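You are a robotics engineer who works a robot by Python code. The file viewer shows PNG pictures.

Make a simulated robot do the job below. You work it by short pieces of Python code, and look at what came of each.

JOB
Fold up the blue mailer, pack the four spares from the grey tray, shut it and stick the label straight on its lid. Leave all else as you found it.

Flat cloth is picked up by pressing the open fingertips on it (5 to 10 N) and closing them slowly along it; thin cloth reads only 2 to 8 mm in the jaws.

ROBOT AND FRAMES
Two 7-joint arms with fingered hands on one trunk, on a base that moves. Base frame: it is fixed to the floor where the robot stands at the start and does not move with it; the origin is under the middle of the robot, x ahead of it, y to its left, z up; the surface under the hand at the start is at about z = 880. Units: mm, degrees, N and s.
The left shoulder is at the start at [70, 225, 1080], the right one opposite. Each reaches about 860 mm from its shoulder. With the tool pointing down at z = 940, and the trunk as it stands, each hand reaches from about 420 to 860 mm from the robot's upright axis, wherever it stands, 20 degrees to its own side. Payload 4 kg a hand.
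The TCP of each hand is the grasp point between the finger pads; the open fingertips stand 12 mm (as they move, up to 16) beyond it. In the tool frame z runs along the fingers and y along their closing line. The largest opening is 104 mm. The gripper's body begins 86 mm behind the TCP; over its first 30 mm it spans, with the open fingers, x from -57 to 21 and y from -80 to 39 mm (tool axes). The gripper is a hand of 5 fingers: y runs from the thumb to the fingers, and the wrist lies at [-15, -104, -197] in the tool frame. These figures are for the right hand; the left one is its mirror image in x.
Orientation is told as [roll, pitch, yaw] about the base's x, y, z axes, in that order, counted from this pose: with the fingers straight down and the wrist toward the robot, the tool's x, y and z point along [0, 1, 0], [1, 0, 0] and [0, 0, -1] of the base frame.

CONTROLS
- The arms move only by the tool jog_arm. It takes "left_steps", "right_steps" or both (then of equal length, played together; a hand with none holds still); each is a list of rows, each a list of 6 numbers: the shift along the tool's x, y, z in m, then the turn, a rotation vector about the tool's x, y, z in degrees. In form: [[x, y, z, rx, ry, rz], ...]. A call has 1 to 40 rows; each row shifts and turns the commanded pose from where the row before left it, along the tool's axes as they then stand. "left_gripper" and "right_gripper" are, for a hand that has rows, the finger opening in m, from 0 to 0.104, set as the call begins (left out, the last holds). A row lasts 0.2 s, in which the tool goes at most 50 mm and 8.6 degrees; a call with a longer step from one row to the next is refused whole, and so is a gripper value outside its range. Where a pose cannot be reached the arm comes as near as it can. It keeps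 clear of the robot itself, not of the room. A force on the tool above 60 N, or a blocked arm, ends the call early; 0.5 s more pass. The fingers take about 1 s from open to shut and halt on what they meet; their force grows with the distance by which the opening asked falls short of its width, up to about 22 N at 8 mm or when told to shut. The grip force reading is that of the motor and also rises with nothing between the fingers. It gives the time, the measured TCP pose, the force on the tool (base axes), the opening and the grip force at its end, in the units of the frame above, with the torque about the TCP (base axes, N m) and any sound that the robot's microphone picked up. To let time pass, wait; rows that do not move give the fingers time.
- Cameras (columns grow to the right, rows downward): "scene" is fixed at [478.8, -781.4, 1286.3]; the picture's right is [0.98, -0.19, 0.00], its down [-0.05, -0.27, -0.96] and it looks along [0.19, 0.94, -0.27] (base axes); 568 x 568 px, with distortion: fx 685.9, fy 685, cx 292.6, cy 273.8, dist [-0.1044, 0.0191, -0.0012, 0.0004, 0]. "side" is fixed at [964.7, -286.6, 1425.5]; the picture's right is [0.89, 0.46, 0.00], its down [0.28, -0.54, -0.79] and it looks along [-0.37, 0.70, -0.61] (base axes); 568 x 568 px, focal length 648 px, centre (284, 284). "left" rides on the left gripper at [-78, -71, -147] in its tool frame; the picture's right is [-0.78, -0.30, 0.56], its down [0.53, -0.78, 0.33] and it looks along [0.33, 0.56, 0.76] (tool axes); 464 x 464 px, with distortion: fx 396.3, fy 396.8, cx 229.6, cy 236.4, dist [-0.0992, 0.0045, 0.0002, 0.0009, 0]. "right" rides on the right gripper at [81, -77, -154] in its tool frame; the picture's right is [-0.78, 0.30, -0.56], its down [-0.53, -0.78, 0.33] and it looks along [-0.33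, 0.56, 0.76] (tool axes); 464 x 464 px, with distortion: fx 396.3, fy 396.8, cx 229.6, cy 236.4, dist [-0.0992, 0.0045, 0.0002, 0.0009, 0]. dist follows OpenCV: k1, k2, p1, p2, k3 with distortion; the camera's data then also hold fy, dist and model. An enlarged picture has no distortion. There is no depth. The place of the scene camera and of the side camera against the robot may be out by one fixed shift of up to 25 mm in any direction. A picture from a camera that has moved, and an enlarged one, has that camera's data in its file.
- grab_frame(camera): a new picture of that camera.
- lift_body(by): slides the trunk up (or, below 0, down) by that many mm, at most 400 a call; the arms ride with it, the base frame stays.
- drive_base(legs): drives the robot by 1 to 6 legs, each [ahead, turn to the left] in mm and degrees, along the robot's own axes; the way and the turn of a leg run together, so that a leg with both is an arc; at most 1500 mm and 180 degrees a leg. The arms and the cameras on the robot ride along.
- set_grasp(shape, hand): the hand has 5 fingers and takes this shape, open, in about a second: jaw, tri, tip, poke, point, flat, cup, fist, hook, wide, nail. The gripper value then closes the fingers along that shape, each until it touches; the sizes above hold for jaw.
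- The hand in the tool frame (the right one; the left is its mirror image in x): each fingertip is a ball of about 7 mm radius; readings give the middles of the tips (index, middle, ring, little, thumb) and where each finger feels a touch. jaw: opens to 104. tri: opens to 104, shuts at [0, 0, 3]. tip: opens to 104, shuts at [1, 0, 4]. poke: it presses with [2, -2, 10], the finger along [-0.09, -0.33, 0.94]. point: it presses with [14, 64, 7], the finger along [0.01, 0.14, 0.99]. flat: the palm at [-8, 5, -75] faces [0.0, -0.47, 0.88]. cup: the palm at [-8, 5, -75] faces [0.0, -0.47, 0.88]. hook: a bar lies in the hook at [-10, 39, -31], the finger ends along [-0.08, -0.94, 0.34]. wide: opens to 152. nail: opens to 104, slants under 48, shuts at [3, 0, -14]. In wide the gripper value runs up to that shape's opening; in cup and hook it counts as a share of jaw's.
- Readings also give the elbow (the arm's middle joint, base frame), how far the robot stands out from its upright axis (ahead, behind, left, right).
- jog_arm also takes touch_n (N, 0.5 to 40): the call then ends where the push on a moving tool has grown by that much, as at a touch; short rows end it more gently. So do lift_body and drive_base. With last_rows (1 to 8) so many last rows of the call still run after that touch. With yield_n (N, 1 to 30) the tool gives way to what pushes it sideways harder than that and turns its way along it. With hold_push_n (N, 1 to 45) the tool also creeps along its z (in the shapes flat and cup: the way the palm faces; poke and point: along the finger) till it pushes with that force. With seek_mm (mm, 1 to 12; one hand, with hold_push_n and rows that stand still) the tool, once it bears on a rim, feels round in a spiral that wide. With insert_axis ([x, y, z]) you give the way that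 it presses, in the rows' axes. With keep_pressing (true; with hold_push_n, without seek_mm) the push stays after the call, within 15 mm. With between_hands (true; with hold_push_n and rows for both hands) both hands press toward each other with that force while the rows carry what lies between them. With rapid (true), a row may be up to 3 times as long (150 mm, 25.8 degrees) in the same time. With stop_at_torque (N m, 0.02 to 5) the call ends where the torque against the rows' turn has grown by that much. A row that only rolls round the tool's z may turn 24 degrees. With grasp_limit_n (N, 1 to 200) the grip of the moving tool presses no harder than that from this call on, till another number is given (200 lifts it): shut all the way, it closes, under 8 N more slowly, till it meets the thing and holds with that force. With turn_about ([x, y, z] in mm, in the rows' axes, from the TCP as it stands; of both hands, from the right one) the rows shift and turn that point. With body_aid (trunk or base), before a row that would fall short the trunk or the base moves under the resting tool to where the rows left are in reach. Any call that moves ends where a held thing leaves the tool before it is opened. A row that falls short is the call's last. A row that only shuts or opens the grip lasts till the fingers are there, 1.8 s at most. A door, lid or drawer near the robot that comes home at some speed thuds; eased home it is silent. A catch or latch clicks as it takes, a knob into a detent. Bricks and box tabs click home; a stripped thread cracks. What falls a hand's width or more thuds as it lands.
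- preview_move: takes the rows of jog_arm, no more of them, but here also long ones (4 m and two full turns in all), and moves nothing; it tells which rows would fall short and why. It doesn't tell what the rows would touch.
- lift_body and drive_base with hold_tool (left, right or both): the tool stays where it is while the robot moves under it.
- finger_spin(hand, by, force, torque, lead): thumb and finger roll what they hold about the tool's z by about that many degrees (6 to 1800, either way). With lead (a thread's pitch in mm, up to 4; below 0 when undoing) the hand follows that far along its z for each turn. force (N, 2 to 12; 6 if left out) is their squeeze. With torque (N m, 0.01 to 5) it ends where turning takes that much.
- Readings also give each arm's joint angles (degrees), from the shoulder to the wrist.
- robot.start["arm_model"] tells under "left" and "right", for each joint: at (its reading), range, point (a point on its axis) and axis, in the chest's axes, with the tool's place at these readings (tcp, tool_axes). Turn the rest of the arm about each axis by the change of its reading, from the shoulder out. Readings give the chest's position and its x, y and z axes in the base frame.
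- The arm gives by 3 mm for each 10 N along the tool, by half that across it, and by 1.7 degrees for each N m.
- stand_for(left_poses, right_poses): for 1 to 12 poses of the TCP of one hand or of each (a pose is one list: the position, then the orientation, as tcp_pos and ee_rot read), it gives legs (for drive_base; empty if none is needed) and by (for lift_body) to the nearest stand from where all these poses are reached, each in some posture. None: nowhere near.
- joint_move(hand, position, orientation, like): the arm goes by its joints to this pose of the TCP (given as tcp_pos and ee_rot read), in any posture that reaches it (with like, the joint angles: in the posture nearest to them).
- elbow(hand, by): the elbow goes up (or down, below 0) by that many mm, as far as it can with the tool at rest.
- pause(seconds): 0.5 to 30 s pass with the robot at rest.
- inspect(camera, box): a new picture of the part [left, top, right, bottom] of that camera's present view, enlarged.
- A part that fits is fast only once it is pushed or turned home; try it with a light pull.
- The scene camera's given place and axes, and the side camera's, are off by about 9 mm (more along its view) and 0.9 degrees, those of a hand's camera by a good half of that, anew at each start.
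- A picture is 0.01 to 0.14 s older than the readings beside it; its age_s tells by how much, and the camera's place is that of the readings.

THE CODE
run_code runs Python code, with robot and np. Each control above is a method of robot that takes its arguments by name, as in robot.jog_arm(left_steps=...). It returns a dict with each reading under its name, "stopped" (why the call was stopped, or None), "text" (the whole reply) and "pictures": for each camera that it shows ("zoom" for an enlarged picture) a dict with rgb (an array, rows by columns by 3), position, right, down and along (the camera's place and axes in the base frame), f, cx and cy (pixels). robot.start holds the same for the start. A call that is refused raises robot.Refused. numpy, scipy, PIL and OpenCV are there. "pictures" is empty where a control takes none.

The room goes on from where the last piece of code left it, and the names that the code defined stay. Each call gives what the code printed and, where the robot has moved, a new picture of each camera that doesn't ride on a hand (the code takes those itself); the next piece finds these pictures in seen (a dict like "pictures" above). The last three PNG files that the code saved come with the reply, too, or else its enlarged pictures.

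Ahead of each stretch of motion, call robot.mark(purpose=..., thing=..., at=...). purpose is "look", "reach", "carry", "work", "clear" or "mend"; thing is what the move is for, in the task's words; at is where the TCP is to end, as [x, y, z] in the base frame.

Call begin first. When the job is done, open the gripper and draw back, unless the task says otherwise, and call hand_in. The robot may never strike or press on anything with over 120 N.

Request:
begin()

```text
The code runs in /workdir/runs/start0.
clock: 0.0
left_tcp_pos: [339.8, 508.0, 998.0]
left_ee_rot: [0.0, 0.1, 0.0]
left_contact_force: [0.1, -0.9, -0.4]
left_torque: [-0.02, -0.01, 0.01]
left_gripper_width: 103.7
left_grip_force: 0.0
left_shape: jaw
left_fingertips: [[-6.6, 57.9, 2.7], [11.3, 58.7, 4.0], [27.8, 60.4, 0.6], [42.6, 56.7, -18.6], [-0.4, -59.5, 2.1]]
left_joint angles: [-12.2, 62.9, 63.1, 119.0, 79.5, -107.4, 4.6]
left_elbow: [48.9, 526.1, 948.4]
right_tcp_pos: [499.6, 99.8, 1102.2]
right_ee_rot: [-0.1, 0.2, 0.0]
right_contact_force: [0.1, -0.9, 0.2]
right_torque: [-0.01, -0.02, 0.02]
right_gripper_width: 103.8
right_grip_force: 0.1
right_shape: jaw
right_fingertips: [[5.4, 57.6, 3.3], [-11.3, 58.1, 4.0], [-27.2, 59.3, 0.4], [-42.3, 57.2, -18.9], [-0.1, -59.0, 1.8]]
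right_joint angles: [115.4, 1.7, -79.5, 84.8, -102.6, 98.9, -98.9]
right_elbow: [366.4, -214.9, 1223.5]
trunk travel left (down, up): [-575.0, 365.0]
robot x, y, heading: [0.8, 0.4, -0.1]
stands out: [575.0, 270.0, 593.0, 308.0]
chest position: [0.6, -0.1, 1080.5]
chest axes: [[1.0, 0.0, -0.0001], [0.0, 1.0, -0.0002], [0.0001, 0.0002, 1.0]]
at 0 s; pictures: scene, side
```

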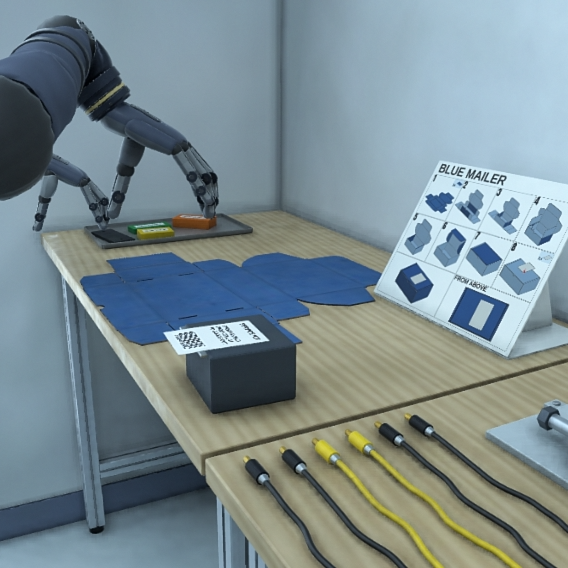

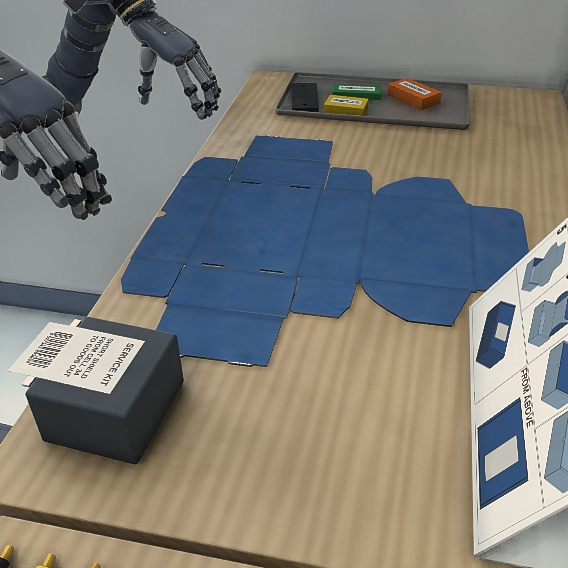

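```python
from PIL import Image
import cv2, json
def save(p,name):
    Image.fromarray(np.asarray(p['rgb']).astype(np.uint8)).save(name)
r=robot.inspect(camera='scene',box=[370,150,570,350]); save(r['pictures']['zoom'],'a.png')
print(r['pictures']['zoom'].keys(), r['pictures']['zoom']['rgb'].shape)
r=robot.inspect(camera='scene',box=[410,165,500,255]); save(r['pictures']['zoom'],'b.png')
r=robot.inspect(camera='scene',box=[478,175,568,265]); save(r['pictures']['zoom'],'c.png')
print(robot.start.keys())
print({k:v for k,v in robot.start['pictures']['scene'].items() if k!='rgb'})
print(robot.start['arm_model'])
print(robot.start['text'])
```

```text
Traceback (most recent call last):
  File "code1", line 6, in <module>
    r=robot.inspect(camera='scene',box=[370,150,570,350]); save(r['pictures']['zoom'],'a.png')
Refused: 570 is not a number from 0 to 568
at 0 s; pictures: none, as the robot has not moved
```

```python
from PIL import Image
import cv2, json
def save(p,name):
    Image.fromarray(np.asarray(p['rgb']).astype(np.uint8)).save(name)
r=robot.inspect(camera='scene',box=[368,155,568,355]); save(r['pictures']['zoom'],'a.png')
print(r['pictures']['zoom'].keys(), r['pictures']['zoom']['rgb'].shape)
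r=robot.inspect(camera='scene',box=[405,170,500,265]); save(r['pictures']['zoom'],'b.png')
r=robot.inspect(camera='scene',box=[473,185,568,280]); save(r['pictures']['zoom'],'c.png')
print(robot.start.keys())
print({k:v for k,v in robot.start['pictures']['scene'].items() if k!='rgb'})
print({k:v for k,v in robot.start['pictures']['side'].items() if k!='rgb'})
print(robot.start['arm_model'])
print(robot.start['text'])
```

```text
dict_keys(['position', 'right', 'down', 'along', 'f', 'cx', 'cy', 'age_s', 'rgb']) (568, 568, 3)
dict_keys(['stopped', 'text', 'clock', 'left_tcp_pos', 'left_ee_rot', 'left_contact_force', 'left_torque', 'left_gripper_width', 'left_grip_force', 'left_shape', 'left_fingertips', 'left_joint angles', 'left_elbow', 'right_tcp_pos', 'right_ee_rot', 'right_contact_force', 'right_torque', 'right_gripper_width', 'right_grip_force', 'right_shape', 'right_fingertips', 'right_joint angles', 'right_elbow', 'trunk travel left (down, up)', 'robot x, y, heading', 'stands out', 'chest position', 'chest axes', 'pictures', 'arm_model'])
{'position': array([ 478.8, -781.4, 1286.3]), 'right': array([ 0.9811, -0.1935,  0.    ]), 'down': array([-0.0527, -0.2674, -0.9621]), 'along': array([ 0.1862,  0.944 , -0.2725]), 'f': 685.9, 'cx': 292.6, 'cy': 273.8, 'fy': 685.0, 'dist': array([-0.1044,  0.0191, -0.0012,  0.0004,  0.    ]), 'model': 'radial', 'age_s': 0.119}
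{'position': array([ 964.7, -286.6, 1425.5]), 'right': array([0.8859, 0.4639, 0.    ]), 'down': array([ 0.2842, -0.5428, -0.7903]), 'along': array([-0.3667,  0.7001, -0.6127]), 'f': 648.5, 'cx': 284.0, 'cy': 284.0, 'age_s': 0.088}
{'left': {'at': [-12.2, 62.91, 63.09, 119.03, 79.46, -107.36, 4.63], 'range': [[-66.0, 170.0], [-23.0, 147.0], [-147.0, 147.0], [2.0, 144.0], [-164.0, 164.0], [-115.0, 115.0], [-172.0, 172.0]], 'point': [[69.9, 154.7, 0.1], [69.9, 224.7, 0.1], [60.3, 312.9, -43.9], [50.3, 526.7, -133.1], [112.1, 538.5, -53.8], [234.4, 522.3, 117.1], [267.5, 522.3, 73.2]], 'axis': [[0.0, -1.0, -0.0002], [0.9774, 0.0001, -0.2112], [0.0962, -0.8904, 0.4449], [0.7865, -0.206, -0.5822], [-0.5801, 0.0772, -0.8109], [-0.0645, -0.9967, -0.0487], [-0.602, -0.0001, 0.7985]], 'slides': [False, False, False, False, False, False, False], 'tcp': [338.9, 507.3, -80.1], 'tool_axes': [[0.0001, 1.0, 0.0002], [1.0, -0.0001, 0.0002], [0.0002, 0.0002, -1.0]]}, 'right': {'at': [115.36, 1.67, -79.46, 84.81, -102.6, 98.91, -98.89], 'range': [[-66.0, 170.0], [-23.0, 147.0], [-147.0, 147.0], [2.0, 144.0], [-164.0, 164.0], [-115.0, 115.0], [-172.0, 172.0]], 'point': [[69.9, -155.3, 0.0], [69.9, -225.3, 0.0], [159.3, -228.2, 42.4], [366.8, -215.2, 144.9], [387.8, -120.8, 174.5], [394.0, 85.0, 220.0], [427.1, 85.0, 176.1]], 'axis': [[0.0, -1.0, -0.0002], [0.4285, 0.0002, -0.9035], [0.9032, -0.0292, 0.4283], [-0.4261, -0.1831, 0.886], [0.0293, 0.976, 0.2158], [-0.7895, 0.155, -0.5938], [0.6011, -0.0001, -0.7992]], 'slides': [False, False, False, False, False, False, False], 'tcp': [498.3, 100.0, 22.7], 'tool_axes': [[0.0005, 1.0, 0.0003], [1.0, -0.0005, -0.001], [-0.001, 0.0003, -1.0]]}}
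clock: 0.0
left_tcp_pos: [339.8, 508.0, 998.0]
left_ee_rot: [0.0, 0.1, 0.0]
left_contact_force: [0.1, -0.9, -0.4]
left_torque: [-0.02, -0.01, 0.01]
left_gripper_width: 103.7
left_grip_force: 0.0
left_shape: jaw
left_fingertips: [[-6.6, 57.9, 2.7], [11.3, 58.7, 4.0], [27.8, 60.4, 0.6], [42.6, 56.7, -18.6], [-0.4, -59.5, 2.1]]
left_joint angles: [-12.2, 62.9, 63.1, 119.0, 79.5, -107.4, 4.6]
left_elbow: [48.9, 526.1, 948.4]
right_tcp_pos: [499.6, 99.8, 1102.2]
right_ee_rot: [-0.1, 0.2, 0.0]
right_contact_force: [0.1, -0.9, 0.2]
right_torque: [-0.01, -0.02, 0.02]
right_gripper_width: 103.8
right_grip_force: 0.1
right_shape: jaw
right_fingertips: [[5.4, 57.6, 3.3], [-11.3, 58.1, 4.0], [-27.2, 59.3, 0.4], [-42.3, 57.2, -18.9], [-0.1, -59.0, 1.8]]
right_joint angles: [115.4, 1.7, -79.5, 84.8, -102.6, 98.9, -98.9]
right_elbow: [366.4, -214.9, 1223.5]
trunk travel left (down, up): [-575.0, 365.0]
robot x, y, heading: [0.8, 0.4, -0.1]
stands out: [575.0, 270.0, 593.0, 308.0]
chest position: [0.6, -0.1, 1080.5]
chest axes: [[1.0, 0.0, -0.0001], [0.0, 1.0, -0.0002], [0.0001, 0.0002, 1.0]]
at 0 s; pictures: a.png, b.png, c.png
```

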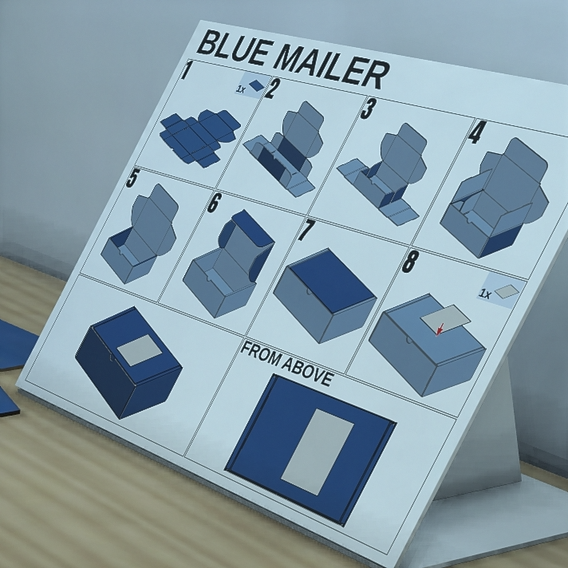

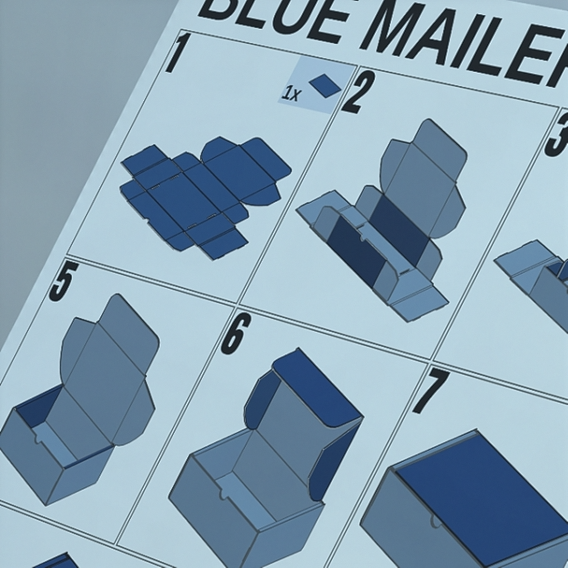

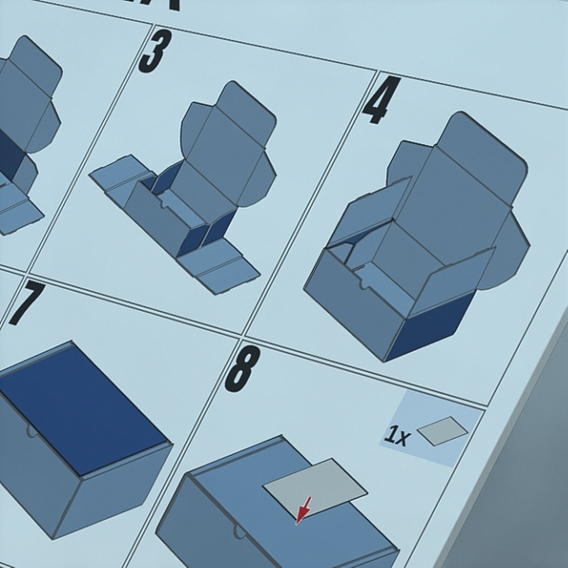

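```python
r=robot.inspect(camera='side',box=[110,110,390,390]); Z1=r['pictures']['zoom']; save(Z1,'a.png')
r=robot.inspect(camera='side',box=[320,130,550,360]); Z2=r['pictures']['zoom']; save(Z2,'b.png')
r=robot.grab_frame(camera='right'); print(r['pictures'].keys()); R0=r['pictures']['right']
r=robot.grab_frame(camera='left'); L0=r['pictures']['left']
Image.fromarray(np.hstack([L0['rgb'],R0['rgb']])).save('c.png')
print({k:v for k,v in R0.items() if k!='rgb'})
print({k:v for k,v in Z1.items() if k!='rgb'})
```

```text
dict_keys(['right'])
{'position': array([ 421.1,  181.2, 1256. ]), 'right': array([ 0.2965, -0.7761,  0.5565]), 'down': array([-0.777 , -0.5349, -0.332 ]), 'along': array([ 0.5553, -0.3339, -0.7616]), 'f': 396.3, 'cx': 229.6, 'cy': 236.4, 'fy': 396.8, 'dist': array([-0.0992,  0.0045,  0.0002,  0.0009,  0.    ]), 'model': 'radial', 'age_s': 0.111}
{'position': array([ 964.7, -286.6, 1425.5]), 'right': array([0.8859, 0.4639, 0.    ]), 'down': array([ 0.2842, -0.5428, -0.7903]), 'along': array([-0.3667,  0.7001, -0.6127]), 'f': 1315.4, 'cx': 353.0, 'cy': 353.0, 'age_s': 0.088}
at 0 s; pictures: a.png, b.png, c.png
```

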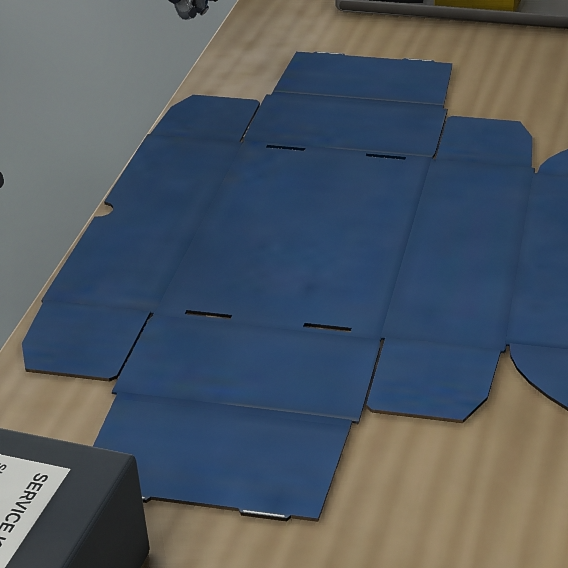

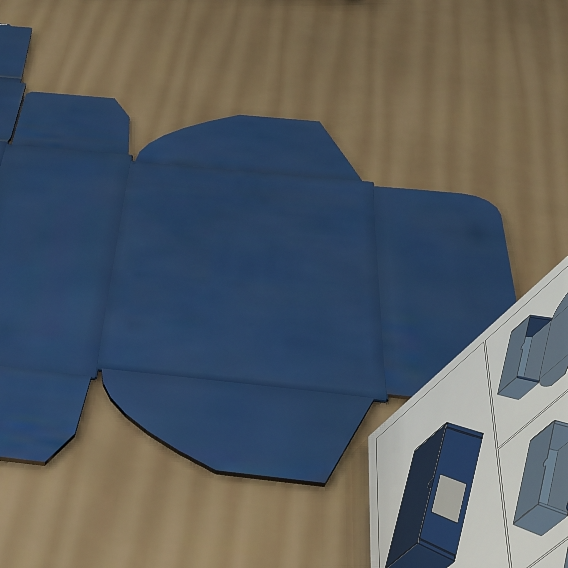

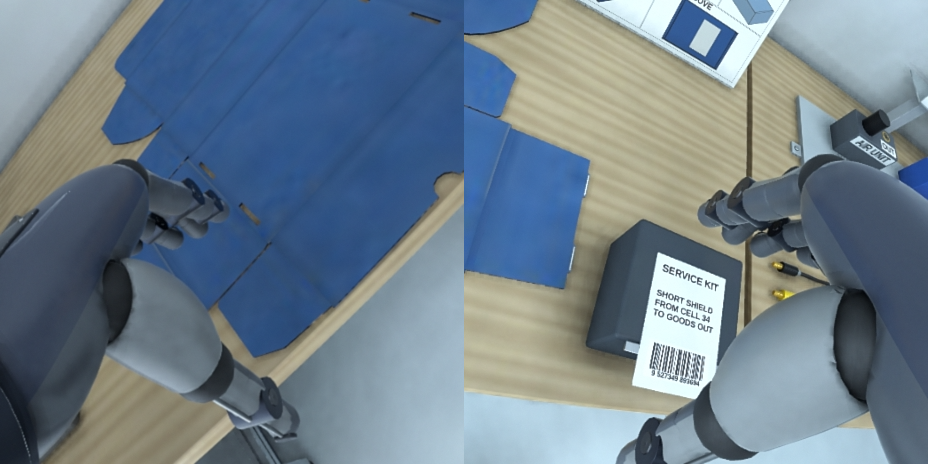

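```python
def proj(p,P):
    P=np.asarray(P,float); d=P-np.asarray(p['position'])
    x=d@np.asarray(p['right']); y=d@np.asarray(p['down']); z=d@np.asarray(p['along'])
    x=x/z;y=y/z
    if 'dist' in p and p['dist'] is not None:
        k1,k2,p1,p2,k3=p['dist']; r2=x*x+y*y; rad=1+k1*r2+k2*r2**2+k3*r2**3
        x,y=x*rad+2*p1*x*y+p2*(r2+2*x*x), y*rad+p1*(r2+2*y*y)+2*p2*x*y
        bad=r2>1.2
        x=np.where(bad,1e3,x)
    x=np.where(z>0,x,1e3)
    return np.stack([p['f']*x+p['cx'],p.get('fy',p['f'])*y+p['cy']],-1)
def ray(p,u,v):
    x=(u-p['cx'])/p['f']; y=(v-p['cy'])/p.get('fy',p['f'])
    if 'dist' in p and p['dist'] is not None:
        k1,k2,p1,p2,k3=p['dist']; x0,y0=x,y
        for i in range(20):
            r2=x*x+y*y; rad=1+k1*r2+k2*r2**2+k3*r2**3
            x=(x0-(2*p1*x*y+p2*(r2+2*x*x)))/rad; y=(y0-(p1*(r2+2*y*y)+2*p2*x*y))/rad
    d=x*np.asarray(p['right'])+y*np.asarray(p['down'])+np.asarray(p['along'])
    return np.asarray(p['position'],float),d/np.linalg.norm(d)
def onz(p,u,v,z=880):
    o,d=ray(p,u,v); return o+d*(z-o[2])/d[2]
def tri(obs):
    A=np.zeros((3,3));b=np.zeros(3)
    for p,u,v in obs:
        o,d=ray(p,u,v); M=np.eye(3)-np.outer(d,d); A+=M;b+=M@o
    X=np.linalg.solve(A,b)
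    return X,[float(np.linalg.norm(np.cross(X-ray(*o)[0],ray(*o)[1]))) for o in obs]
def ortho(p,x0,x1,y0,y1,z=882,s=1.5,grid=50):
    # picture: up = +x, left = +y
    H=int((x1-x0)*s);W=int((y1-y0)*s)
    X=x1-(np.arange(H)+.5)/s; Y=y1-(np.arange(W)+.5)/s
    XX,YY=np.meshgrid(X,Y,indexing='ij')
    uv=proj(p,np.stack([XX,YY,np.full_like(XX,z)],-1)).astype(np.float32)
    im=cv2.remap(np.ascontiguousarray(p['rgb']).astype(np.uint8),uv[...,0]-.0,uv[...,1]-.0,cv2.INTER_CUBIC)
    if grid:
        for x in np.arange(np.ceil(x0/grid)*grid,x1,grid):
            r_=int((x1-x)*s); cv2.line(im,(0,r_),(12,r_),(255,0,0),1); cv2.putText(im,str(int(x)),(14,r_+4),0,.4,(255,0,0),1)
            for y in np.arange(np.ceil(y0/grid)*grid,y1,grid):
                cv2.circle(im,(int((y1-y)*s),r_),1,(255,0,0),-1)
        for y in np.arange(np.ceil(y0/grid)*grid,y1,grid):
            c_=int((y1-y)*s); cv2.line(im,(c_,0),(c_,12),(255,0,0),1); cv2.putText(im,str(int(y)),(c_-12,24),0,.4,(255,0,0),1)
    return im
S0=robot.start['pictures']['side']; C0=robot.start['pictures']['scene']
Image.fromarray(ortho(S0,380,1080,-100,900,s=1.1)).save('a.png')
Image.fromarray(ortho(C0,380,1080,-100,900,s=1.1)).save('b.png')
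a=ortho(L0,380,1080,-100,900,s=1.1);b=ortho(R0,380,1080,-100,900,s=1.1)
Image.fromarray(np.where(a.sum(-1,keepdims=True)>0,a,b)).save('c.png')
```

```text
at 0 s; pictures: a.png, b.png, c.png
```

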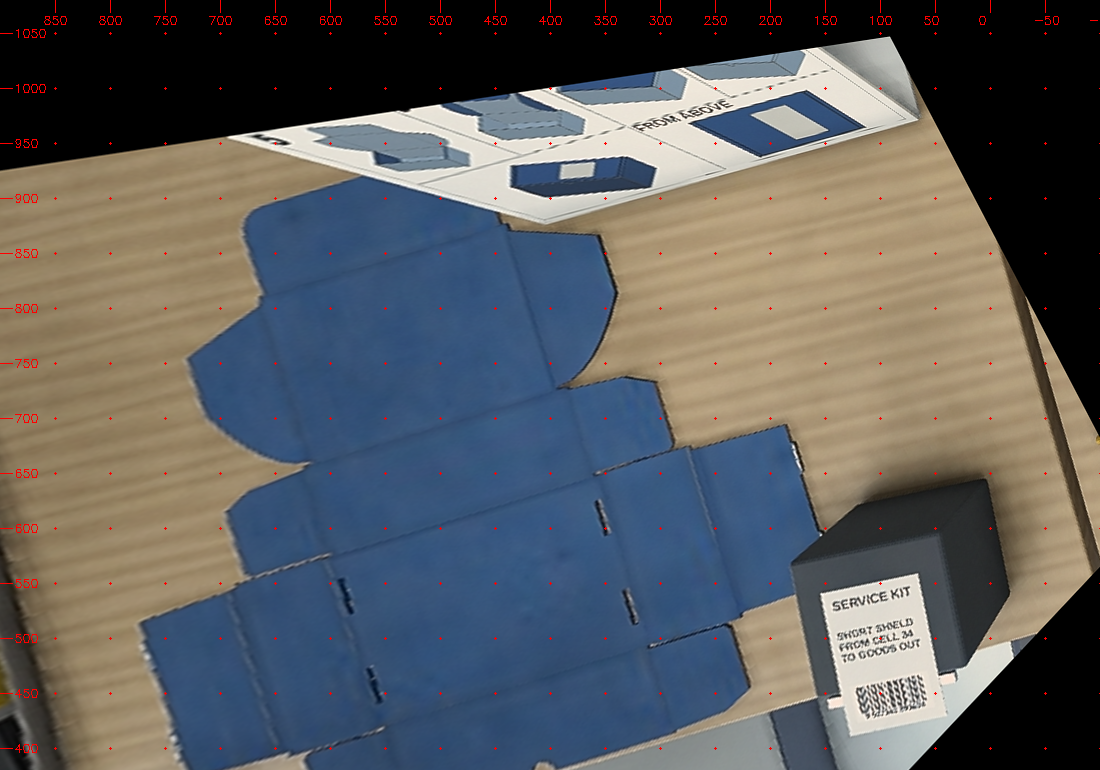

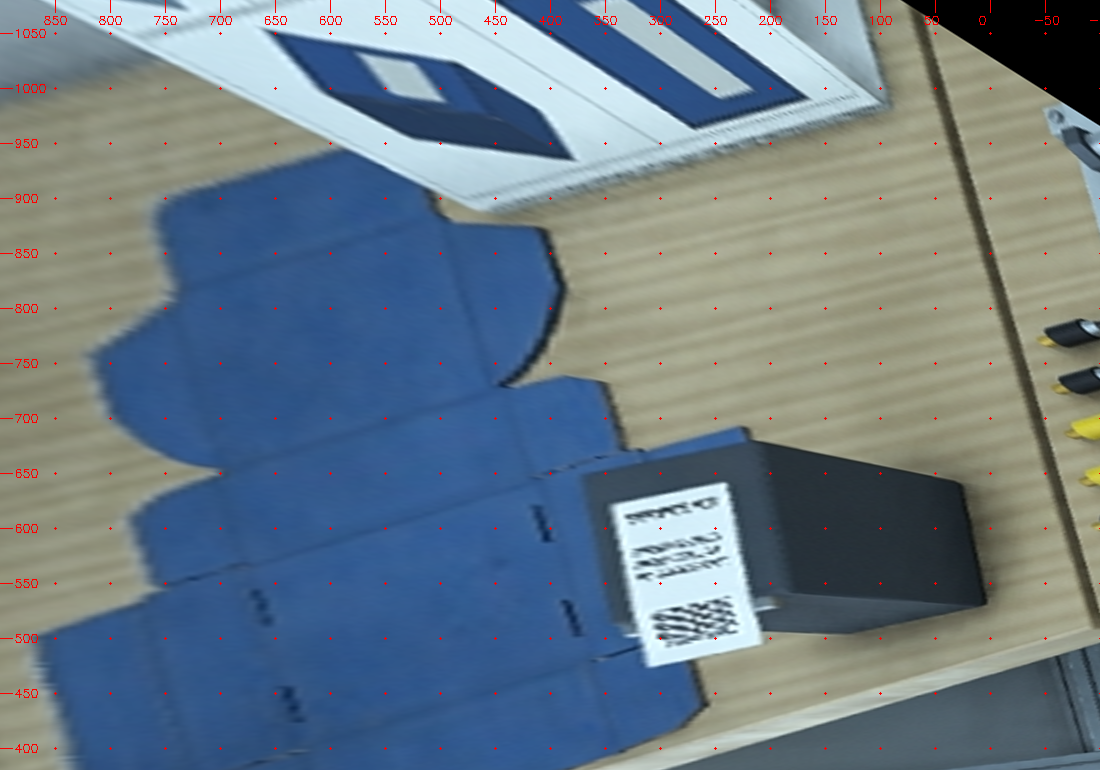

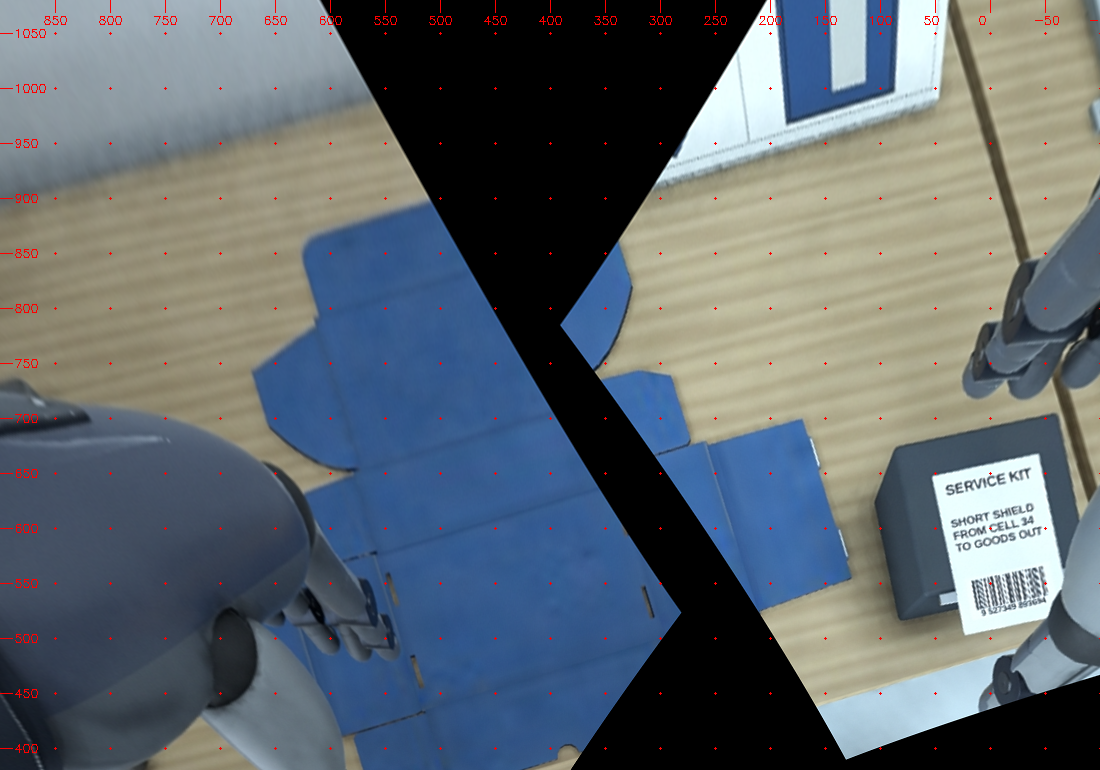

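```python
def tiles(cam,box,n):
    l,t,r,b=box; out=[]
    w=(r-l)/n[0];h=(b-t)/n[1]
    lim=568 if cam in('side','scene') else 464
    for i in range(n[0]):
        for j in range(n[1]):
            bx=[max(0,l+i*w-6),max(0,t+j*h-6),min(lim,l+(i+1)*w+6),min(lim,t+(j+1)*h+6)]
            out.append(robot.inspect(camera=cam,box=[int(round(v)) for v in bx])['pictures']['zoom'])
    return out
import time
t=time.time()
TS=tiles('side',[0,40,568,480],(4,3))
TC=tiles('scene',[40,190,440,430],(4,3))
TL=tiles('left',[0,0,464,464],(2,2))
TR=tiles('right',[0,0,464,464],(2,2))
print(time.time()-t, TS[0]['rgb'].shape,TC[0]['rgb'].shape,TL[0]['rgb'].shape)
for p in (TC[0],TL[0],TL[3]): print({k:v for k,v in p.items() if k!='rgb'})
def warp(ts,PP):
    H,W=PP.shape[:2]
    im=np.zeros((H,W,3),np.uint8); best=np.zeros((H,W))
    for p in ts:
        uv=proj(p,PP).astype(np.float32); h,w=p['rgb'].shape[:2]
        m=np.minimum(np.minimum(uv[...,0],w-uv[...,0]),np.minimum(uv[...,1],h-uv[...,1]))
        o=cv2.remap(np.ascontiguousarray(p['rgb']).astype(np.uint8),uv[...,0]-.5,uv[...,1]-.5,cv2.INTER_CUBIC)
        k=m>best; im[k]=o[k]; best[k]=m[k]
    return im
def orthoM(ts,x0,x1,y0,y1,z=882,s=1.5,grid=50,T=None):
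    H=int((x1-x0)*s);W=int((y1-y0)*s)
    X=x1-(np.arange(H)+.5)/s; Y=y1-(np.arange(W)+.5)/s
    XX,YY=np.meshgrid(X,Y,indexing='ij')
    PP=np.stack([XX,YY,np.full_like(XX,z)],-1)
    if T is not None: PP=T(PP)
    im=warp(ts,PP)
    if grid:
        for x in np.arange(np.ceil(x0/grid)*grid,x1,grid):
            r_=int((x1-x)*s); cv2.line(im,(0,r_),(12,r_),(255,0,0),1); cv2.putText(im,str(int(x)),(14,r_+4),0,.4,(255,0,0),1)
            for y in np.arange(np.ceil(y0/grid)*grid,y1,grid):
                cv2.circle(im,(int((y1-y)*s),r_),1,(255,0,0),-1)
        for y in np.arange(np.ceil(y0/grid)*grid,y1,grid):
            c_=int((y1-y)*s); cv2.line(im,(c_,0),(c_,12),(255,0,0),1); cv2.putText(im,str(int(y)),(c_-12,24),0,.4,(255,0,0),1)
    return im
Image.fromarray(orthoM(TS,300,1000,0,1000,s=1.2)).save('a.png')
Image.fromarray(orthoM(TC,300,1000,0,1000,s=1.2)).save('b.png')
a=orthoM(TL,300,1000,0,1000,s=1.2,grid=0);b=orthoM(TR,300,1000,0,1000,s=1.2,grid=0)
Image.fromarray(np.where(a.sum(-1,keepdims=True)>0,a,b)).save('c.png')
```

```text
29.900332927703857 (568, 568, 3) (568, 568, 3) (464, 464, 3)
{'position': array([ 478.8, -781.4, 1286.3]), 'right': array([ 0.9811, -0.1935,  0.    ]), 'down': array([-0.0527, -0.2674, -0.9621]), 'along': array([ 0.1862,  0.944 , -0.2725]), 'f': 3368.3, 'cx': 1291.4, 'cy': 502.2, 'age_s': 0.119}
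{'position': array([ 268. ,  430. , 1146.3]), 'right': array([-0.2959, -0.7772, -0.5554]), 'down': array([-0.777 ,  0.534 , -0.3333]), 'along': array([ 0.5556,  0.333 , -0.7619]), 'f': 711.9, 'cx': 448.5, 'cy': 460.8, 'age_s': 0.113}
{'position': array([ 268. ,  430. , 1146.3]), 'right': array([-0.2959, -0.7772, -0.5554]), 'down': array([-0.777 ,  0.534 , -0.3333]), 'along': array([ 0.5556,  0.333 , -0.7619]), 'f': 716.2, 'cx': 6.8, 'cy': 19.8, 'age_s': 0.113}
at 0 s; pictures: a.png, b.png, c.png
```

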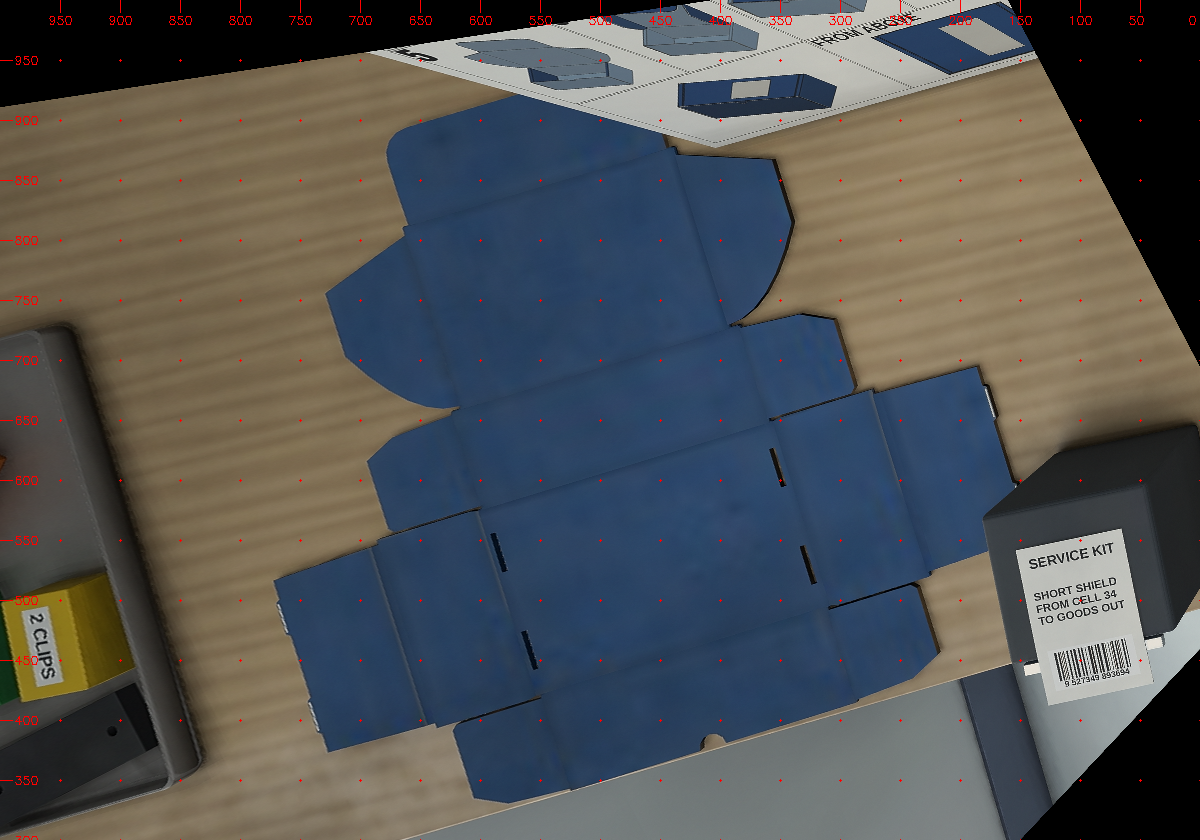

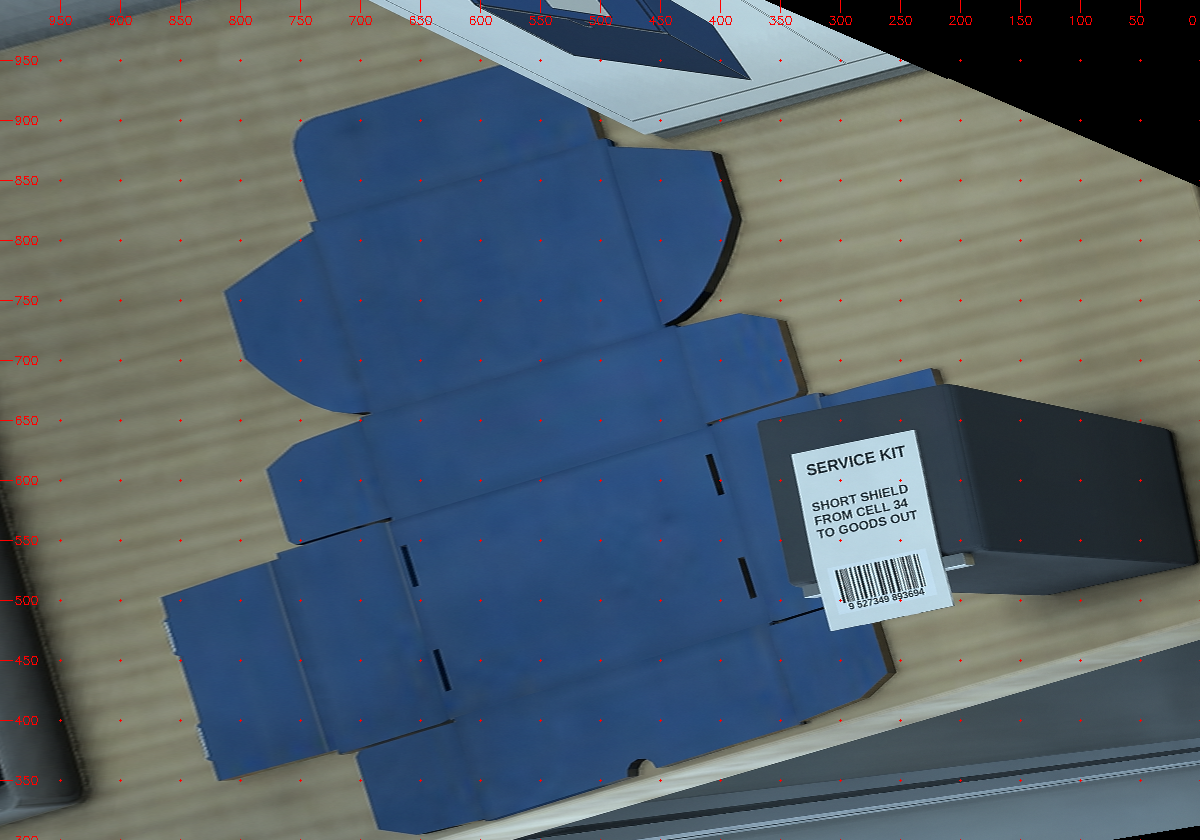

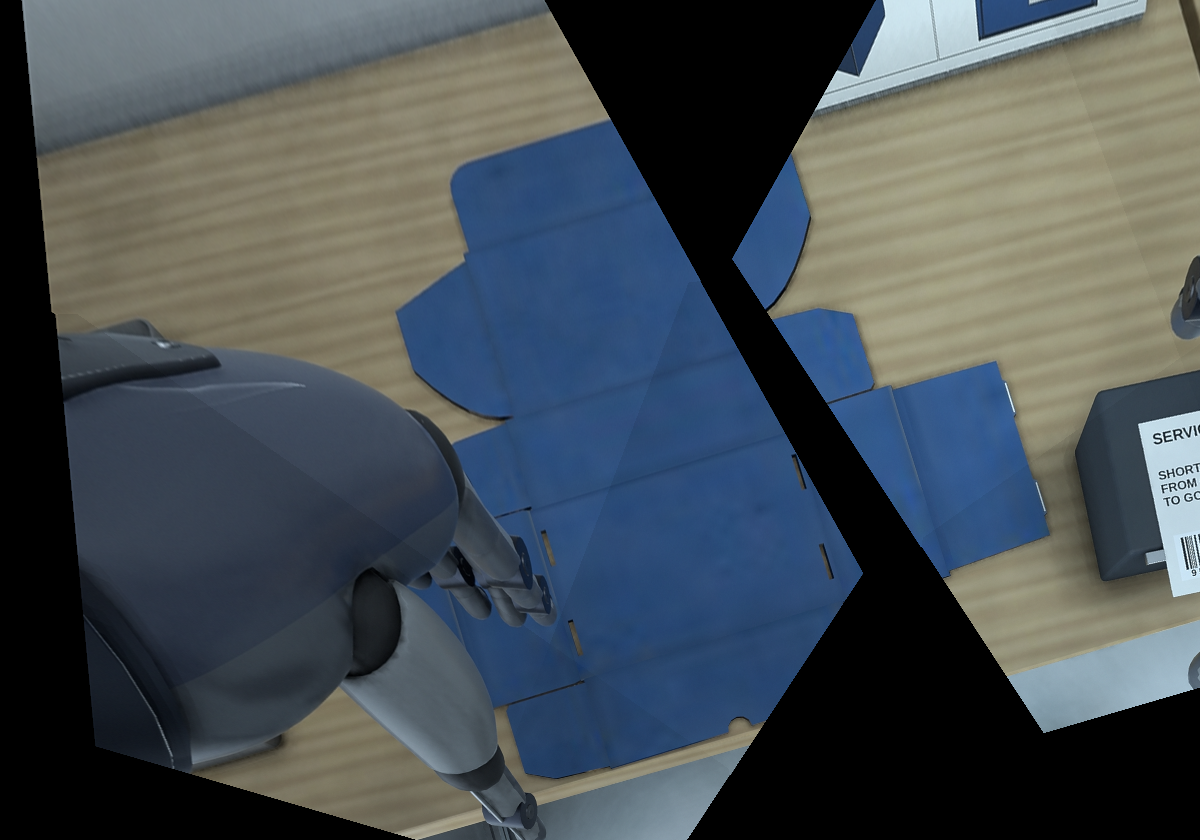

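```python
from scipy.spatial.transform import Rotation as Rot
B0=np.array([[0,1,0],[1,0,0],[0,0,-1.]]).T
def Rm(rpy): return Rot.from_euler('xyz',rpy,degrees=True).as_matrix()@B0
def rpy_of(R): return Rot.from_matrix(R@B0.T).as_euler('xyz',degrees=True)
def tipsW(r,h):
    return np.array(r[h+'_tcp_pos'])+np.array(r[h+'_fingertips'])@Rm(r[h+'_ee_rot']).T
def overlay(p,pts,rad=7,col=(255,0,0)):
    im=np.ascontiguousarray(p['rgb']).astype(np.uint8).copy()
    for i,P in enumerate(pts):
        uv=proj(p,P); d=np.linalg.norm(P-p['position'])
        if abs(uv).max()<3000:
            cv2.circle(im,(int(uv[0]),int(uv[1])),max(1,int(rad*p['f']/d)),col,1); cv2.putText(im,str(i),(int(uv[0]),int(uv[1])),0,.4,col,1)
    return im
st=robot.start
pts=np.vstack([tipsW(st,'left'),tipsW(st,'right')])
H1=robot.inspect(camera='side',box=[130,40,230,140])['pictures']['zoom']
H2=robot.inspect(camera='side',box=[0,120,120,240])['pictures']['zoom']
H3=robot.inspect(camera='scene',box=[25,150,125,250])['pictures']['zoom']
H4=robot.inspect(camera='scene',box=[100,120,230,250])['pictures']['zoom']
Image.fromarray(np.hstack([overlay(H1,pts),overlay(H2,pts)])).save('a.png')
Image.fromarray(np.hstack([overlay(H3,pts),overlay(H4,pts)])).save('b.png')
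Image.fromarray(np.hstack([overlay(L0,pts),overlay(R0,pts)])).save('c.png')
for H in (H1,H2,H3,H4): print(proj(H,pts).round())
```

```text
[[ 382.  490.]
 [ 421.  472.]
 [ 457.  440.]
 [ 470.  354.]
 [  56.  401.]
 [-183.  972.]
 [-247. 1022.]
 [-312. 1052.]
 [-412.  990.]
 [-712.  819.]]
[[ 934.   30.]
 [ 966.   14.]
 [ 996.  -12.]
 [1007.  -83.]
 [ 662.  -44.]
 [ 462.  431.]
 [ 409.  473.]
 [ 356.  498.]
 [ 272.  446.]
 [  22.  304.]]
[[ 526.  521.]
 [ 532.  513.]
 [ 538.  493.]
 [ 526.  431.]
 [ 168.  530.]
 [1096.  442.]
 [1105.  459.]
 [1116.  458.]
 [1111.  389.]
 [ 599.  459.]]
[[  81.  534.]
 [  85.  528.]
 [  90.  512.]
 [  80.  463.]
 [-201.  541.]
 [ 528.  472.]
 [ 535.  485.]
 [ 544.  484.]
 [ 540.  430.]
 [ 138.  485.]]
at 0 s; pictures: a.png, b.png, c.png
```

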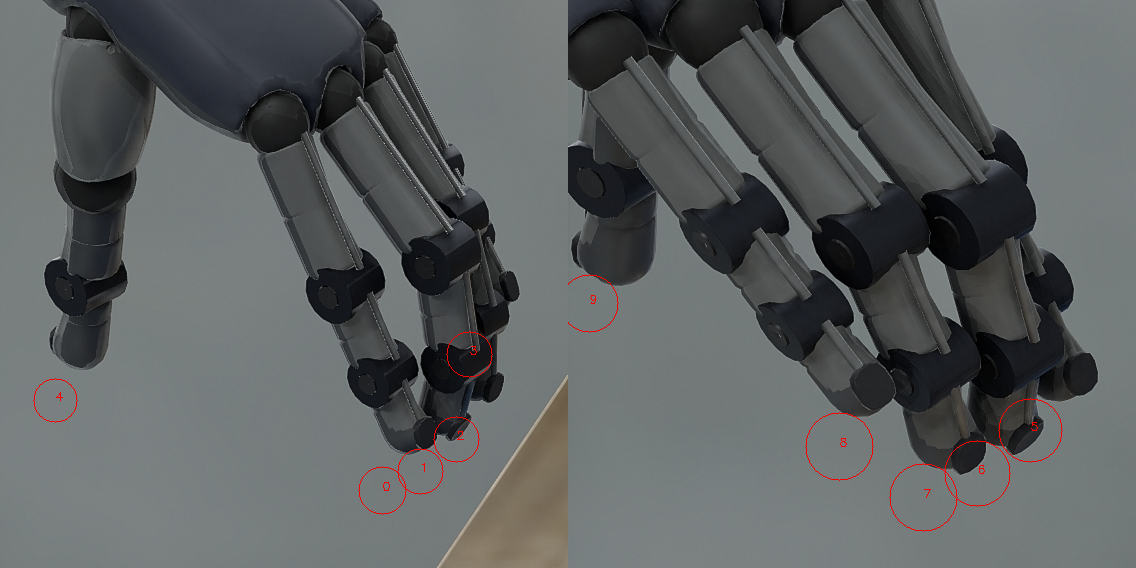

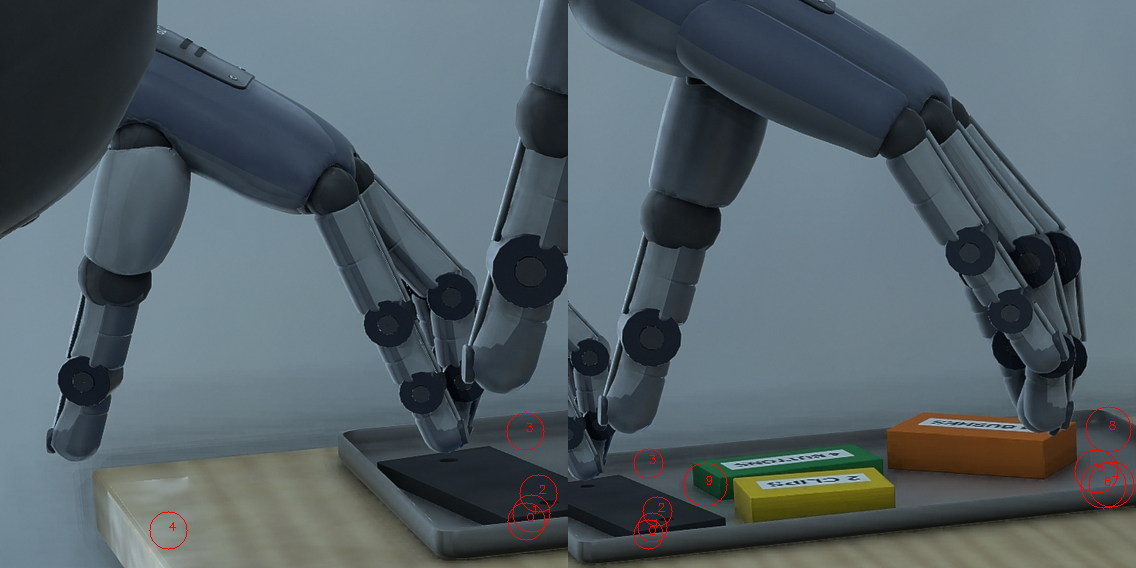

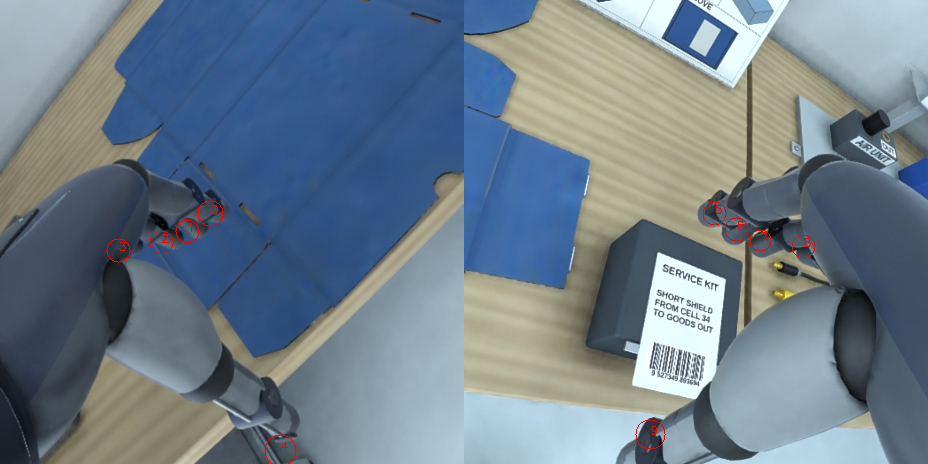

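```python
from scipy.optimize import least_squares
def o2w(c,r): return np.array([1000-(r)/1.2,1000-(c)/1.2,882.])
names=['sLB','sLF','sRB','sRF','wLf','wLn','notch','wRf','wRn','iRf','iLf','iLn','thumb','eFL','eRB','eRF','lTL','lTR','lBL','lBR']
obsO={'side':dict(sLB=(499,552),sLF=(530,650),sRB=(777,467),sRF=(808,565),wLf=(326,294),wLn=(346,357),notch=(404,228),wRf=(774,159),wRn=(792,222),iRf=(978,366),iLf=(274,581),iLn=(328,752),thumb=(713,734),eFL=(474,798),eRB=(835,319),eRF=(938,652),lTL=(1016,550),lTR=(1122,529),lBL=(1048,705),lBR=(1154,683)),
'scene':dict(sLB=(409,566),sLF=(442,670),sRB=(714,474),sRF=(747,578),wLf=(225,292),wLn=(245,359),notch=(311,223),wRf=(713,152),wRn=(732,217),iRf=(932,368),iLf=(161,598),iLn=(218,781),thumb=(641,758),eFL=(379,829),eRB=(778,320),eRF=(888,673),lTL=(792,455),lTR=(914,430),lBL=(831,631),lBR=(953,606)),
'left':dict(sLB=(547,548),sLF=(575,638),sRB=(799,472),sRF=(826,561),wLf=(397,312),wLn=(414,369),notch=(465,254),thumb=(739,717),eFL=(526,773)),
'right':dict(wRn=(810,215),iRf=(996,362),eRB=(852,314),lTL=(1139,423),lBL=(1173,597))}
cams={'side':S0,'scene':C0,'left':L0,'right':R0}
def axes(p): return np.array([p['right'],p['down'],p['along']],float)
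def nrm(p,P):
    d=axes(p)@(P-p['position']); return d[:2]/d[2]
OBS=[] # cam, name or point, normalized xy
for c,d in obsO.items():
    for n,(u,v) in d.items(): OBS.append((c,n,nrm(cams[c],o2w(u,v)),1.0))
KN=[('side',H1,0,404,428),('side',H1,4,82,344),('side',H2,9,50,255),('side',H2,8,280,383),('side',H2,7,370,437),
('scene',H3,4,77,437),('scene',H3,0,443,428),('scene',H3,9,498,363),('scene',H4,7,477,407),('scene',H4,8,475,349)]
for c,H,i,u,v in KN: OBS.append((c,pts[i],np.array([(u-H['cx'])/H['f'],(v-H['cy'])/H['f']]),0.5))
cn=['side','scene','left','right']
def corr(p,q):
    # q: shift in camera axes(3), rotvec in camera axes (deg)
    A=axes(p); A2=Rot.from_rotvec(np.radians(q[3:6])).as_matrix().T@A
    o=dict(p); o['position']=np.asarray(p['position'])+A.T@q[:3]; o['right'],o['down'],o['along']=A2
    return o
def unpack(x):
    Q={c:x[6*i:6*i+6] for i,c in enumerate(cn)}; zt=x[24]; PP={}
    for i,n in enumerate(names):
        v=x[25+3*i:28+3*i]; PP[n]=v
    return Q,zt,PP
def res(x):
    Q,zt,PP=unpack(x); cc={c:corr(cams[c],Q[c]) for c in cn}; r=[]
    for c,n,xy,w in OBS:
        P=PP[n] if isinstance(n,str) else n
        dist=np.linalg.norm(P-cc[c]['position'])
        r+=list((nrm(cc[c],P)-xy)*dist/0.6*w)
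    for n in names[:16]: r.append((PP[n][2]-zt)/0.4)
    for c in cn:
        sp,sr=(15,0.9) if c in('side','scene') else (3.5,0.4)
        r+=list(Q[c][:3]/sp)+list(Q[c][3:]/sr)
    return np.array(r)
x0=np.r_[np.zeros(24),882,np.concatenate([o2w(*obsO['side'][n]) for n in names])]
sol=least_squares(res,x0); Q,zt,PP=unpack(sol.x)
print(sol.cost,zt); 
for c in cn: print(c,Q[c].round(2))
for n in names: print(n,PP[n].round(1))
rr=res(sol.x)[:2*len(OBS)].reshape(-1,2)
print([(o[0],o[1] if isinstance(o[1],str) else 'tip',r_.round(1).tolist()) for o,r_ in zip(OBS,rr) if np.abs(r_).max()>1.2])
```

```text
40.320800713412766 879.9969587559929
side [ 8.87  4.3  -7.87 -0.86 -0.84  0.26]
scene [ 6.81  6.4  13.59 -0.94  0.77 -0.43]
left [ -0.86   3.41 -17.92   0.19  -0.32  -0.3 ]
right [-1.61 -3.79 13.9  -0.23  0.43 -0.11]
sLB [550.6 549.4 879.9]
sLF [470.4 524.1 880. ]
sRB [619.9 326.1 880.1]
sRF [539.1 301.9 880.1]
wLf [762.  684.8 880.1]
wLn [710.5 669.2 880.1]
notch [815.5 624.7 879.9]
wRf [872.9 330.8 879.9]
wRn [821.5 315.8 880. ]
iRf [702.7 165.  880. ]
iLf [528.  726.4 879.9]
iLn [388.1 683.8 879.9]
thumb [400.3 378.3 880. ]
eFL [349.9 566.8 880.2]
eRB [741.2 281.9 879.8]
eRF [464.5 196.8 879.8]
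lTL [607.8  75.3 954.3]
lTR [6.229e+02 4.000e-01 9.545e+02]
lBL [495.2  52.8 953.3]
lBR [510.6 -22.4 953.7]
[('side', 'thumb', [1.6, -0.2])]
at 0 s; pictures: none, as the robot has not moved
```

```python
def C(p,cam): return corr(p,Q[cam])
HL=robot.inspect(camera='left',box=[90,140,250,300])['pictures']['zoom']
HL2=robot.inspect(camera='left',box=[200,340,324,464])['pictures']['zoom']
HR=robot.inspect(camera='right',box=[210,140,370,300])['pictures']['zoom']
HR2=robot.inspect(camera='right',box=[120,340,244,464])['pictures']['zoom']
Image.fromarray(np.vstack([np.hstack([overlay(C(HL,'left'),pts),overlay(C(HL2,'left'),pts)]),np.hstack([overlay(C(HR,'right'),pts),overlay(C(HR2,'right'),pts)])])).save('a.png')
# blank frame
ctr=(PP['sLB']+PP['sLF']+PP['sRB']+PP['sRF'])/4
vv=(PP['sLB']+PP['sLF']-PP['sRB']-PP['sRF']); uu=(PP['sLB']-PP['sLF']+PP['sRB']-PP['sRF'])
print(ctr,np.degrees(np.arctan2(vv[1],vv[0]))-90,np.degrees(np.arctan2(uu[1],uu[0])),np.linalg.norm(vv)/2,np.linalg.norm(uu)/2)
TH=np.degrees(np.arctan2(vv[1],vv[0]))-90
def Rz(a): return Rot.from_euler('z',a,degrees=True).as_matrix()
BC=np.array([ctr[0],ctr[1],0.]); 
def b2w(P): return np.asarray(P,float)@Rz(TH).T+BC
def w2b(P): return (np.asarray(P,float)-BC)@Rz(TH)
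TSc=[C(p,'side') for p in TS]; TCc=[C(p,'scene') for p in TC]
Image.fromarray(orthoM(TSc,-200,440,-320,320,z=880,s=2,T=b2w,grid=20)).save('b.png')
Image.fromarray(orthoM(TCc,-200,440,-320,320,z=880,s=2,T=b2w,grid=20)).save('c.png')
for n in names: print(n,w2b(PP[n]).round(1))
```

```text
[544.99437773 425.35100632 880.03917664] 17.21649555009658 17.11267447141858 233.18785235957117 84.22360938688878
sLB [ 42.1 116.8 879.9]
sLF [-42.1 116.4 880. ]
sRB [  42.1 -117.   880.1]
sRF [ -42.1 -116.2  880.1]
wLf [284.  183.6 880.1]
wLn [230.3 183.9 880.1]
notch [317.4 110.4 879.9]
wRf [ 285.2 -187.4  879.9]
wRn [ 231.7 -186.5  880. ]
iRf [  73.6 -295.4  880. ]
iLf [ 72.8 292.6 879.9]
iLn [-73.3 293.3 879.9]
thumb [-152.1   -2.1  880. ]
eFL [-144.5  192.9  880.2]
eRB [ 145.  -195.1  879.8]
eRF [-144.5 -194.5  879.8]
lTL [ -43.7 -353.   954.3]
lTR [ -51.4 -428.9  954.5]
lBL [-157.9 -341.1  953.3]
lBR [-165.4 -417.6  953.7]
at 0 s; pictures: a.png, b.png, c.png
```

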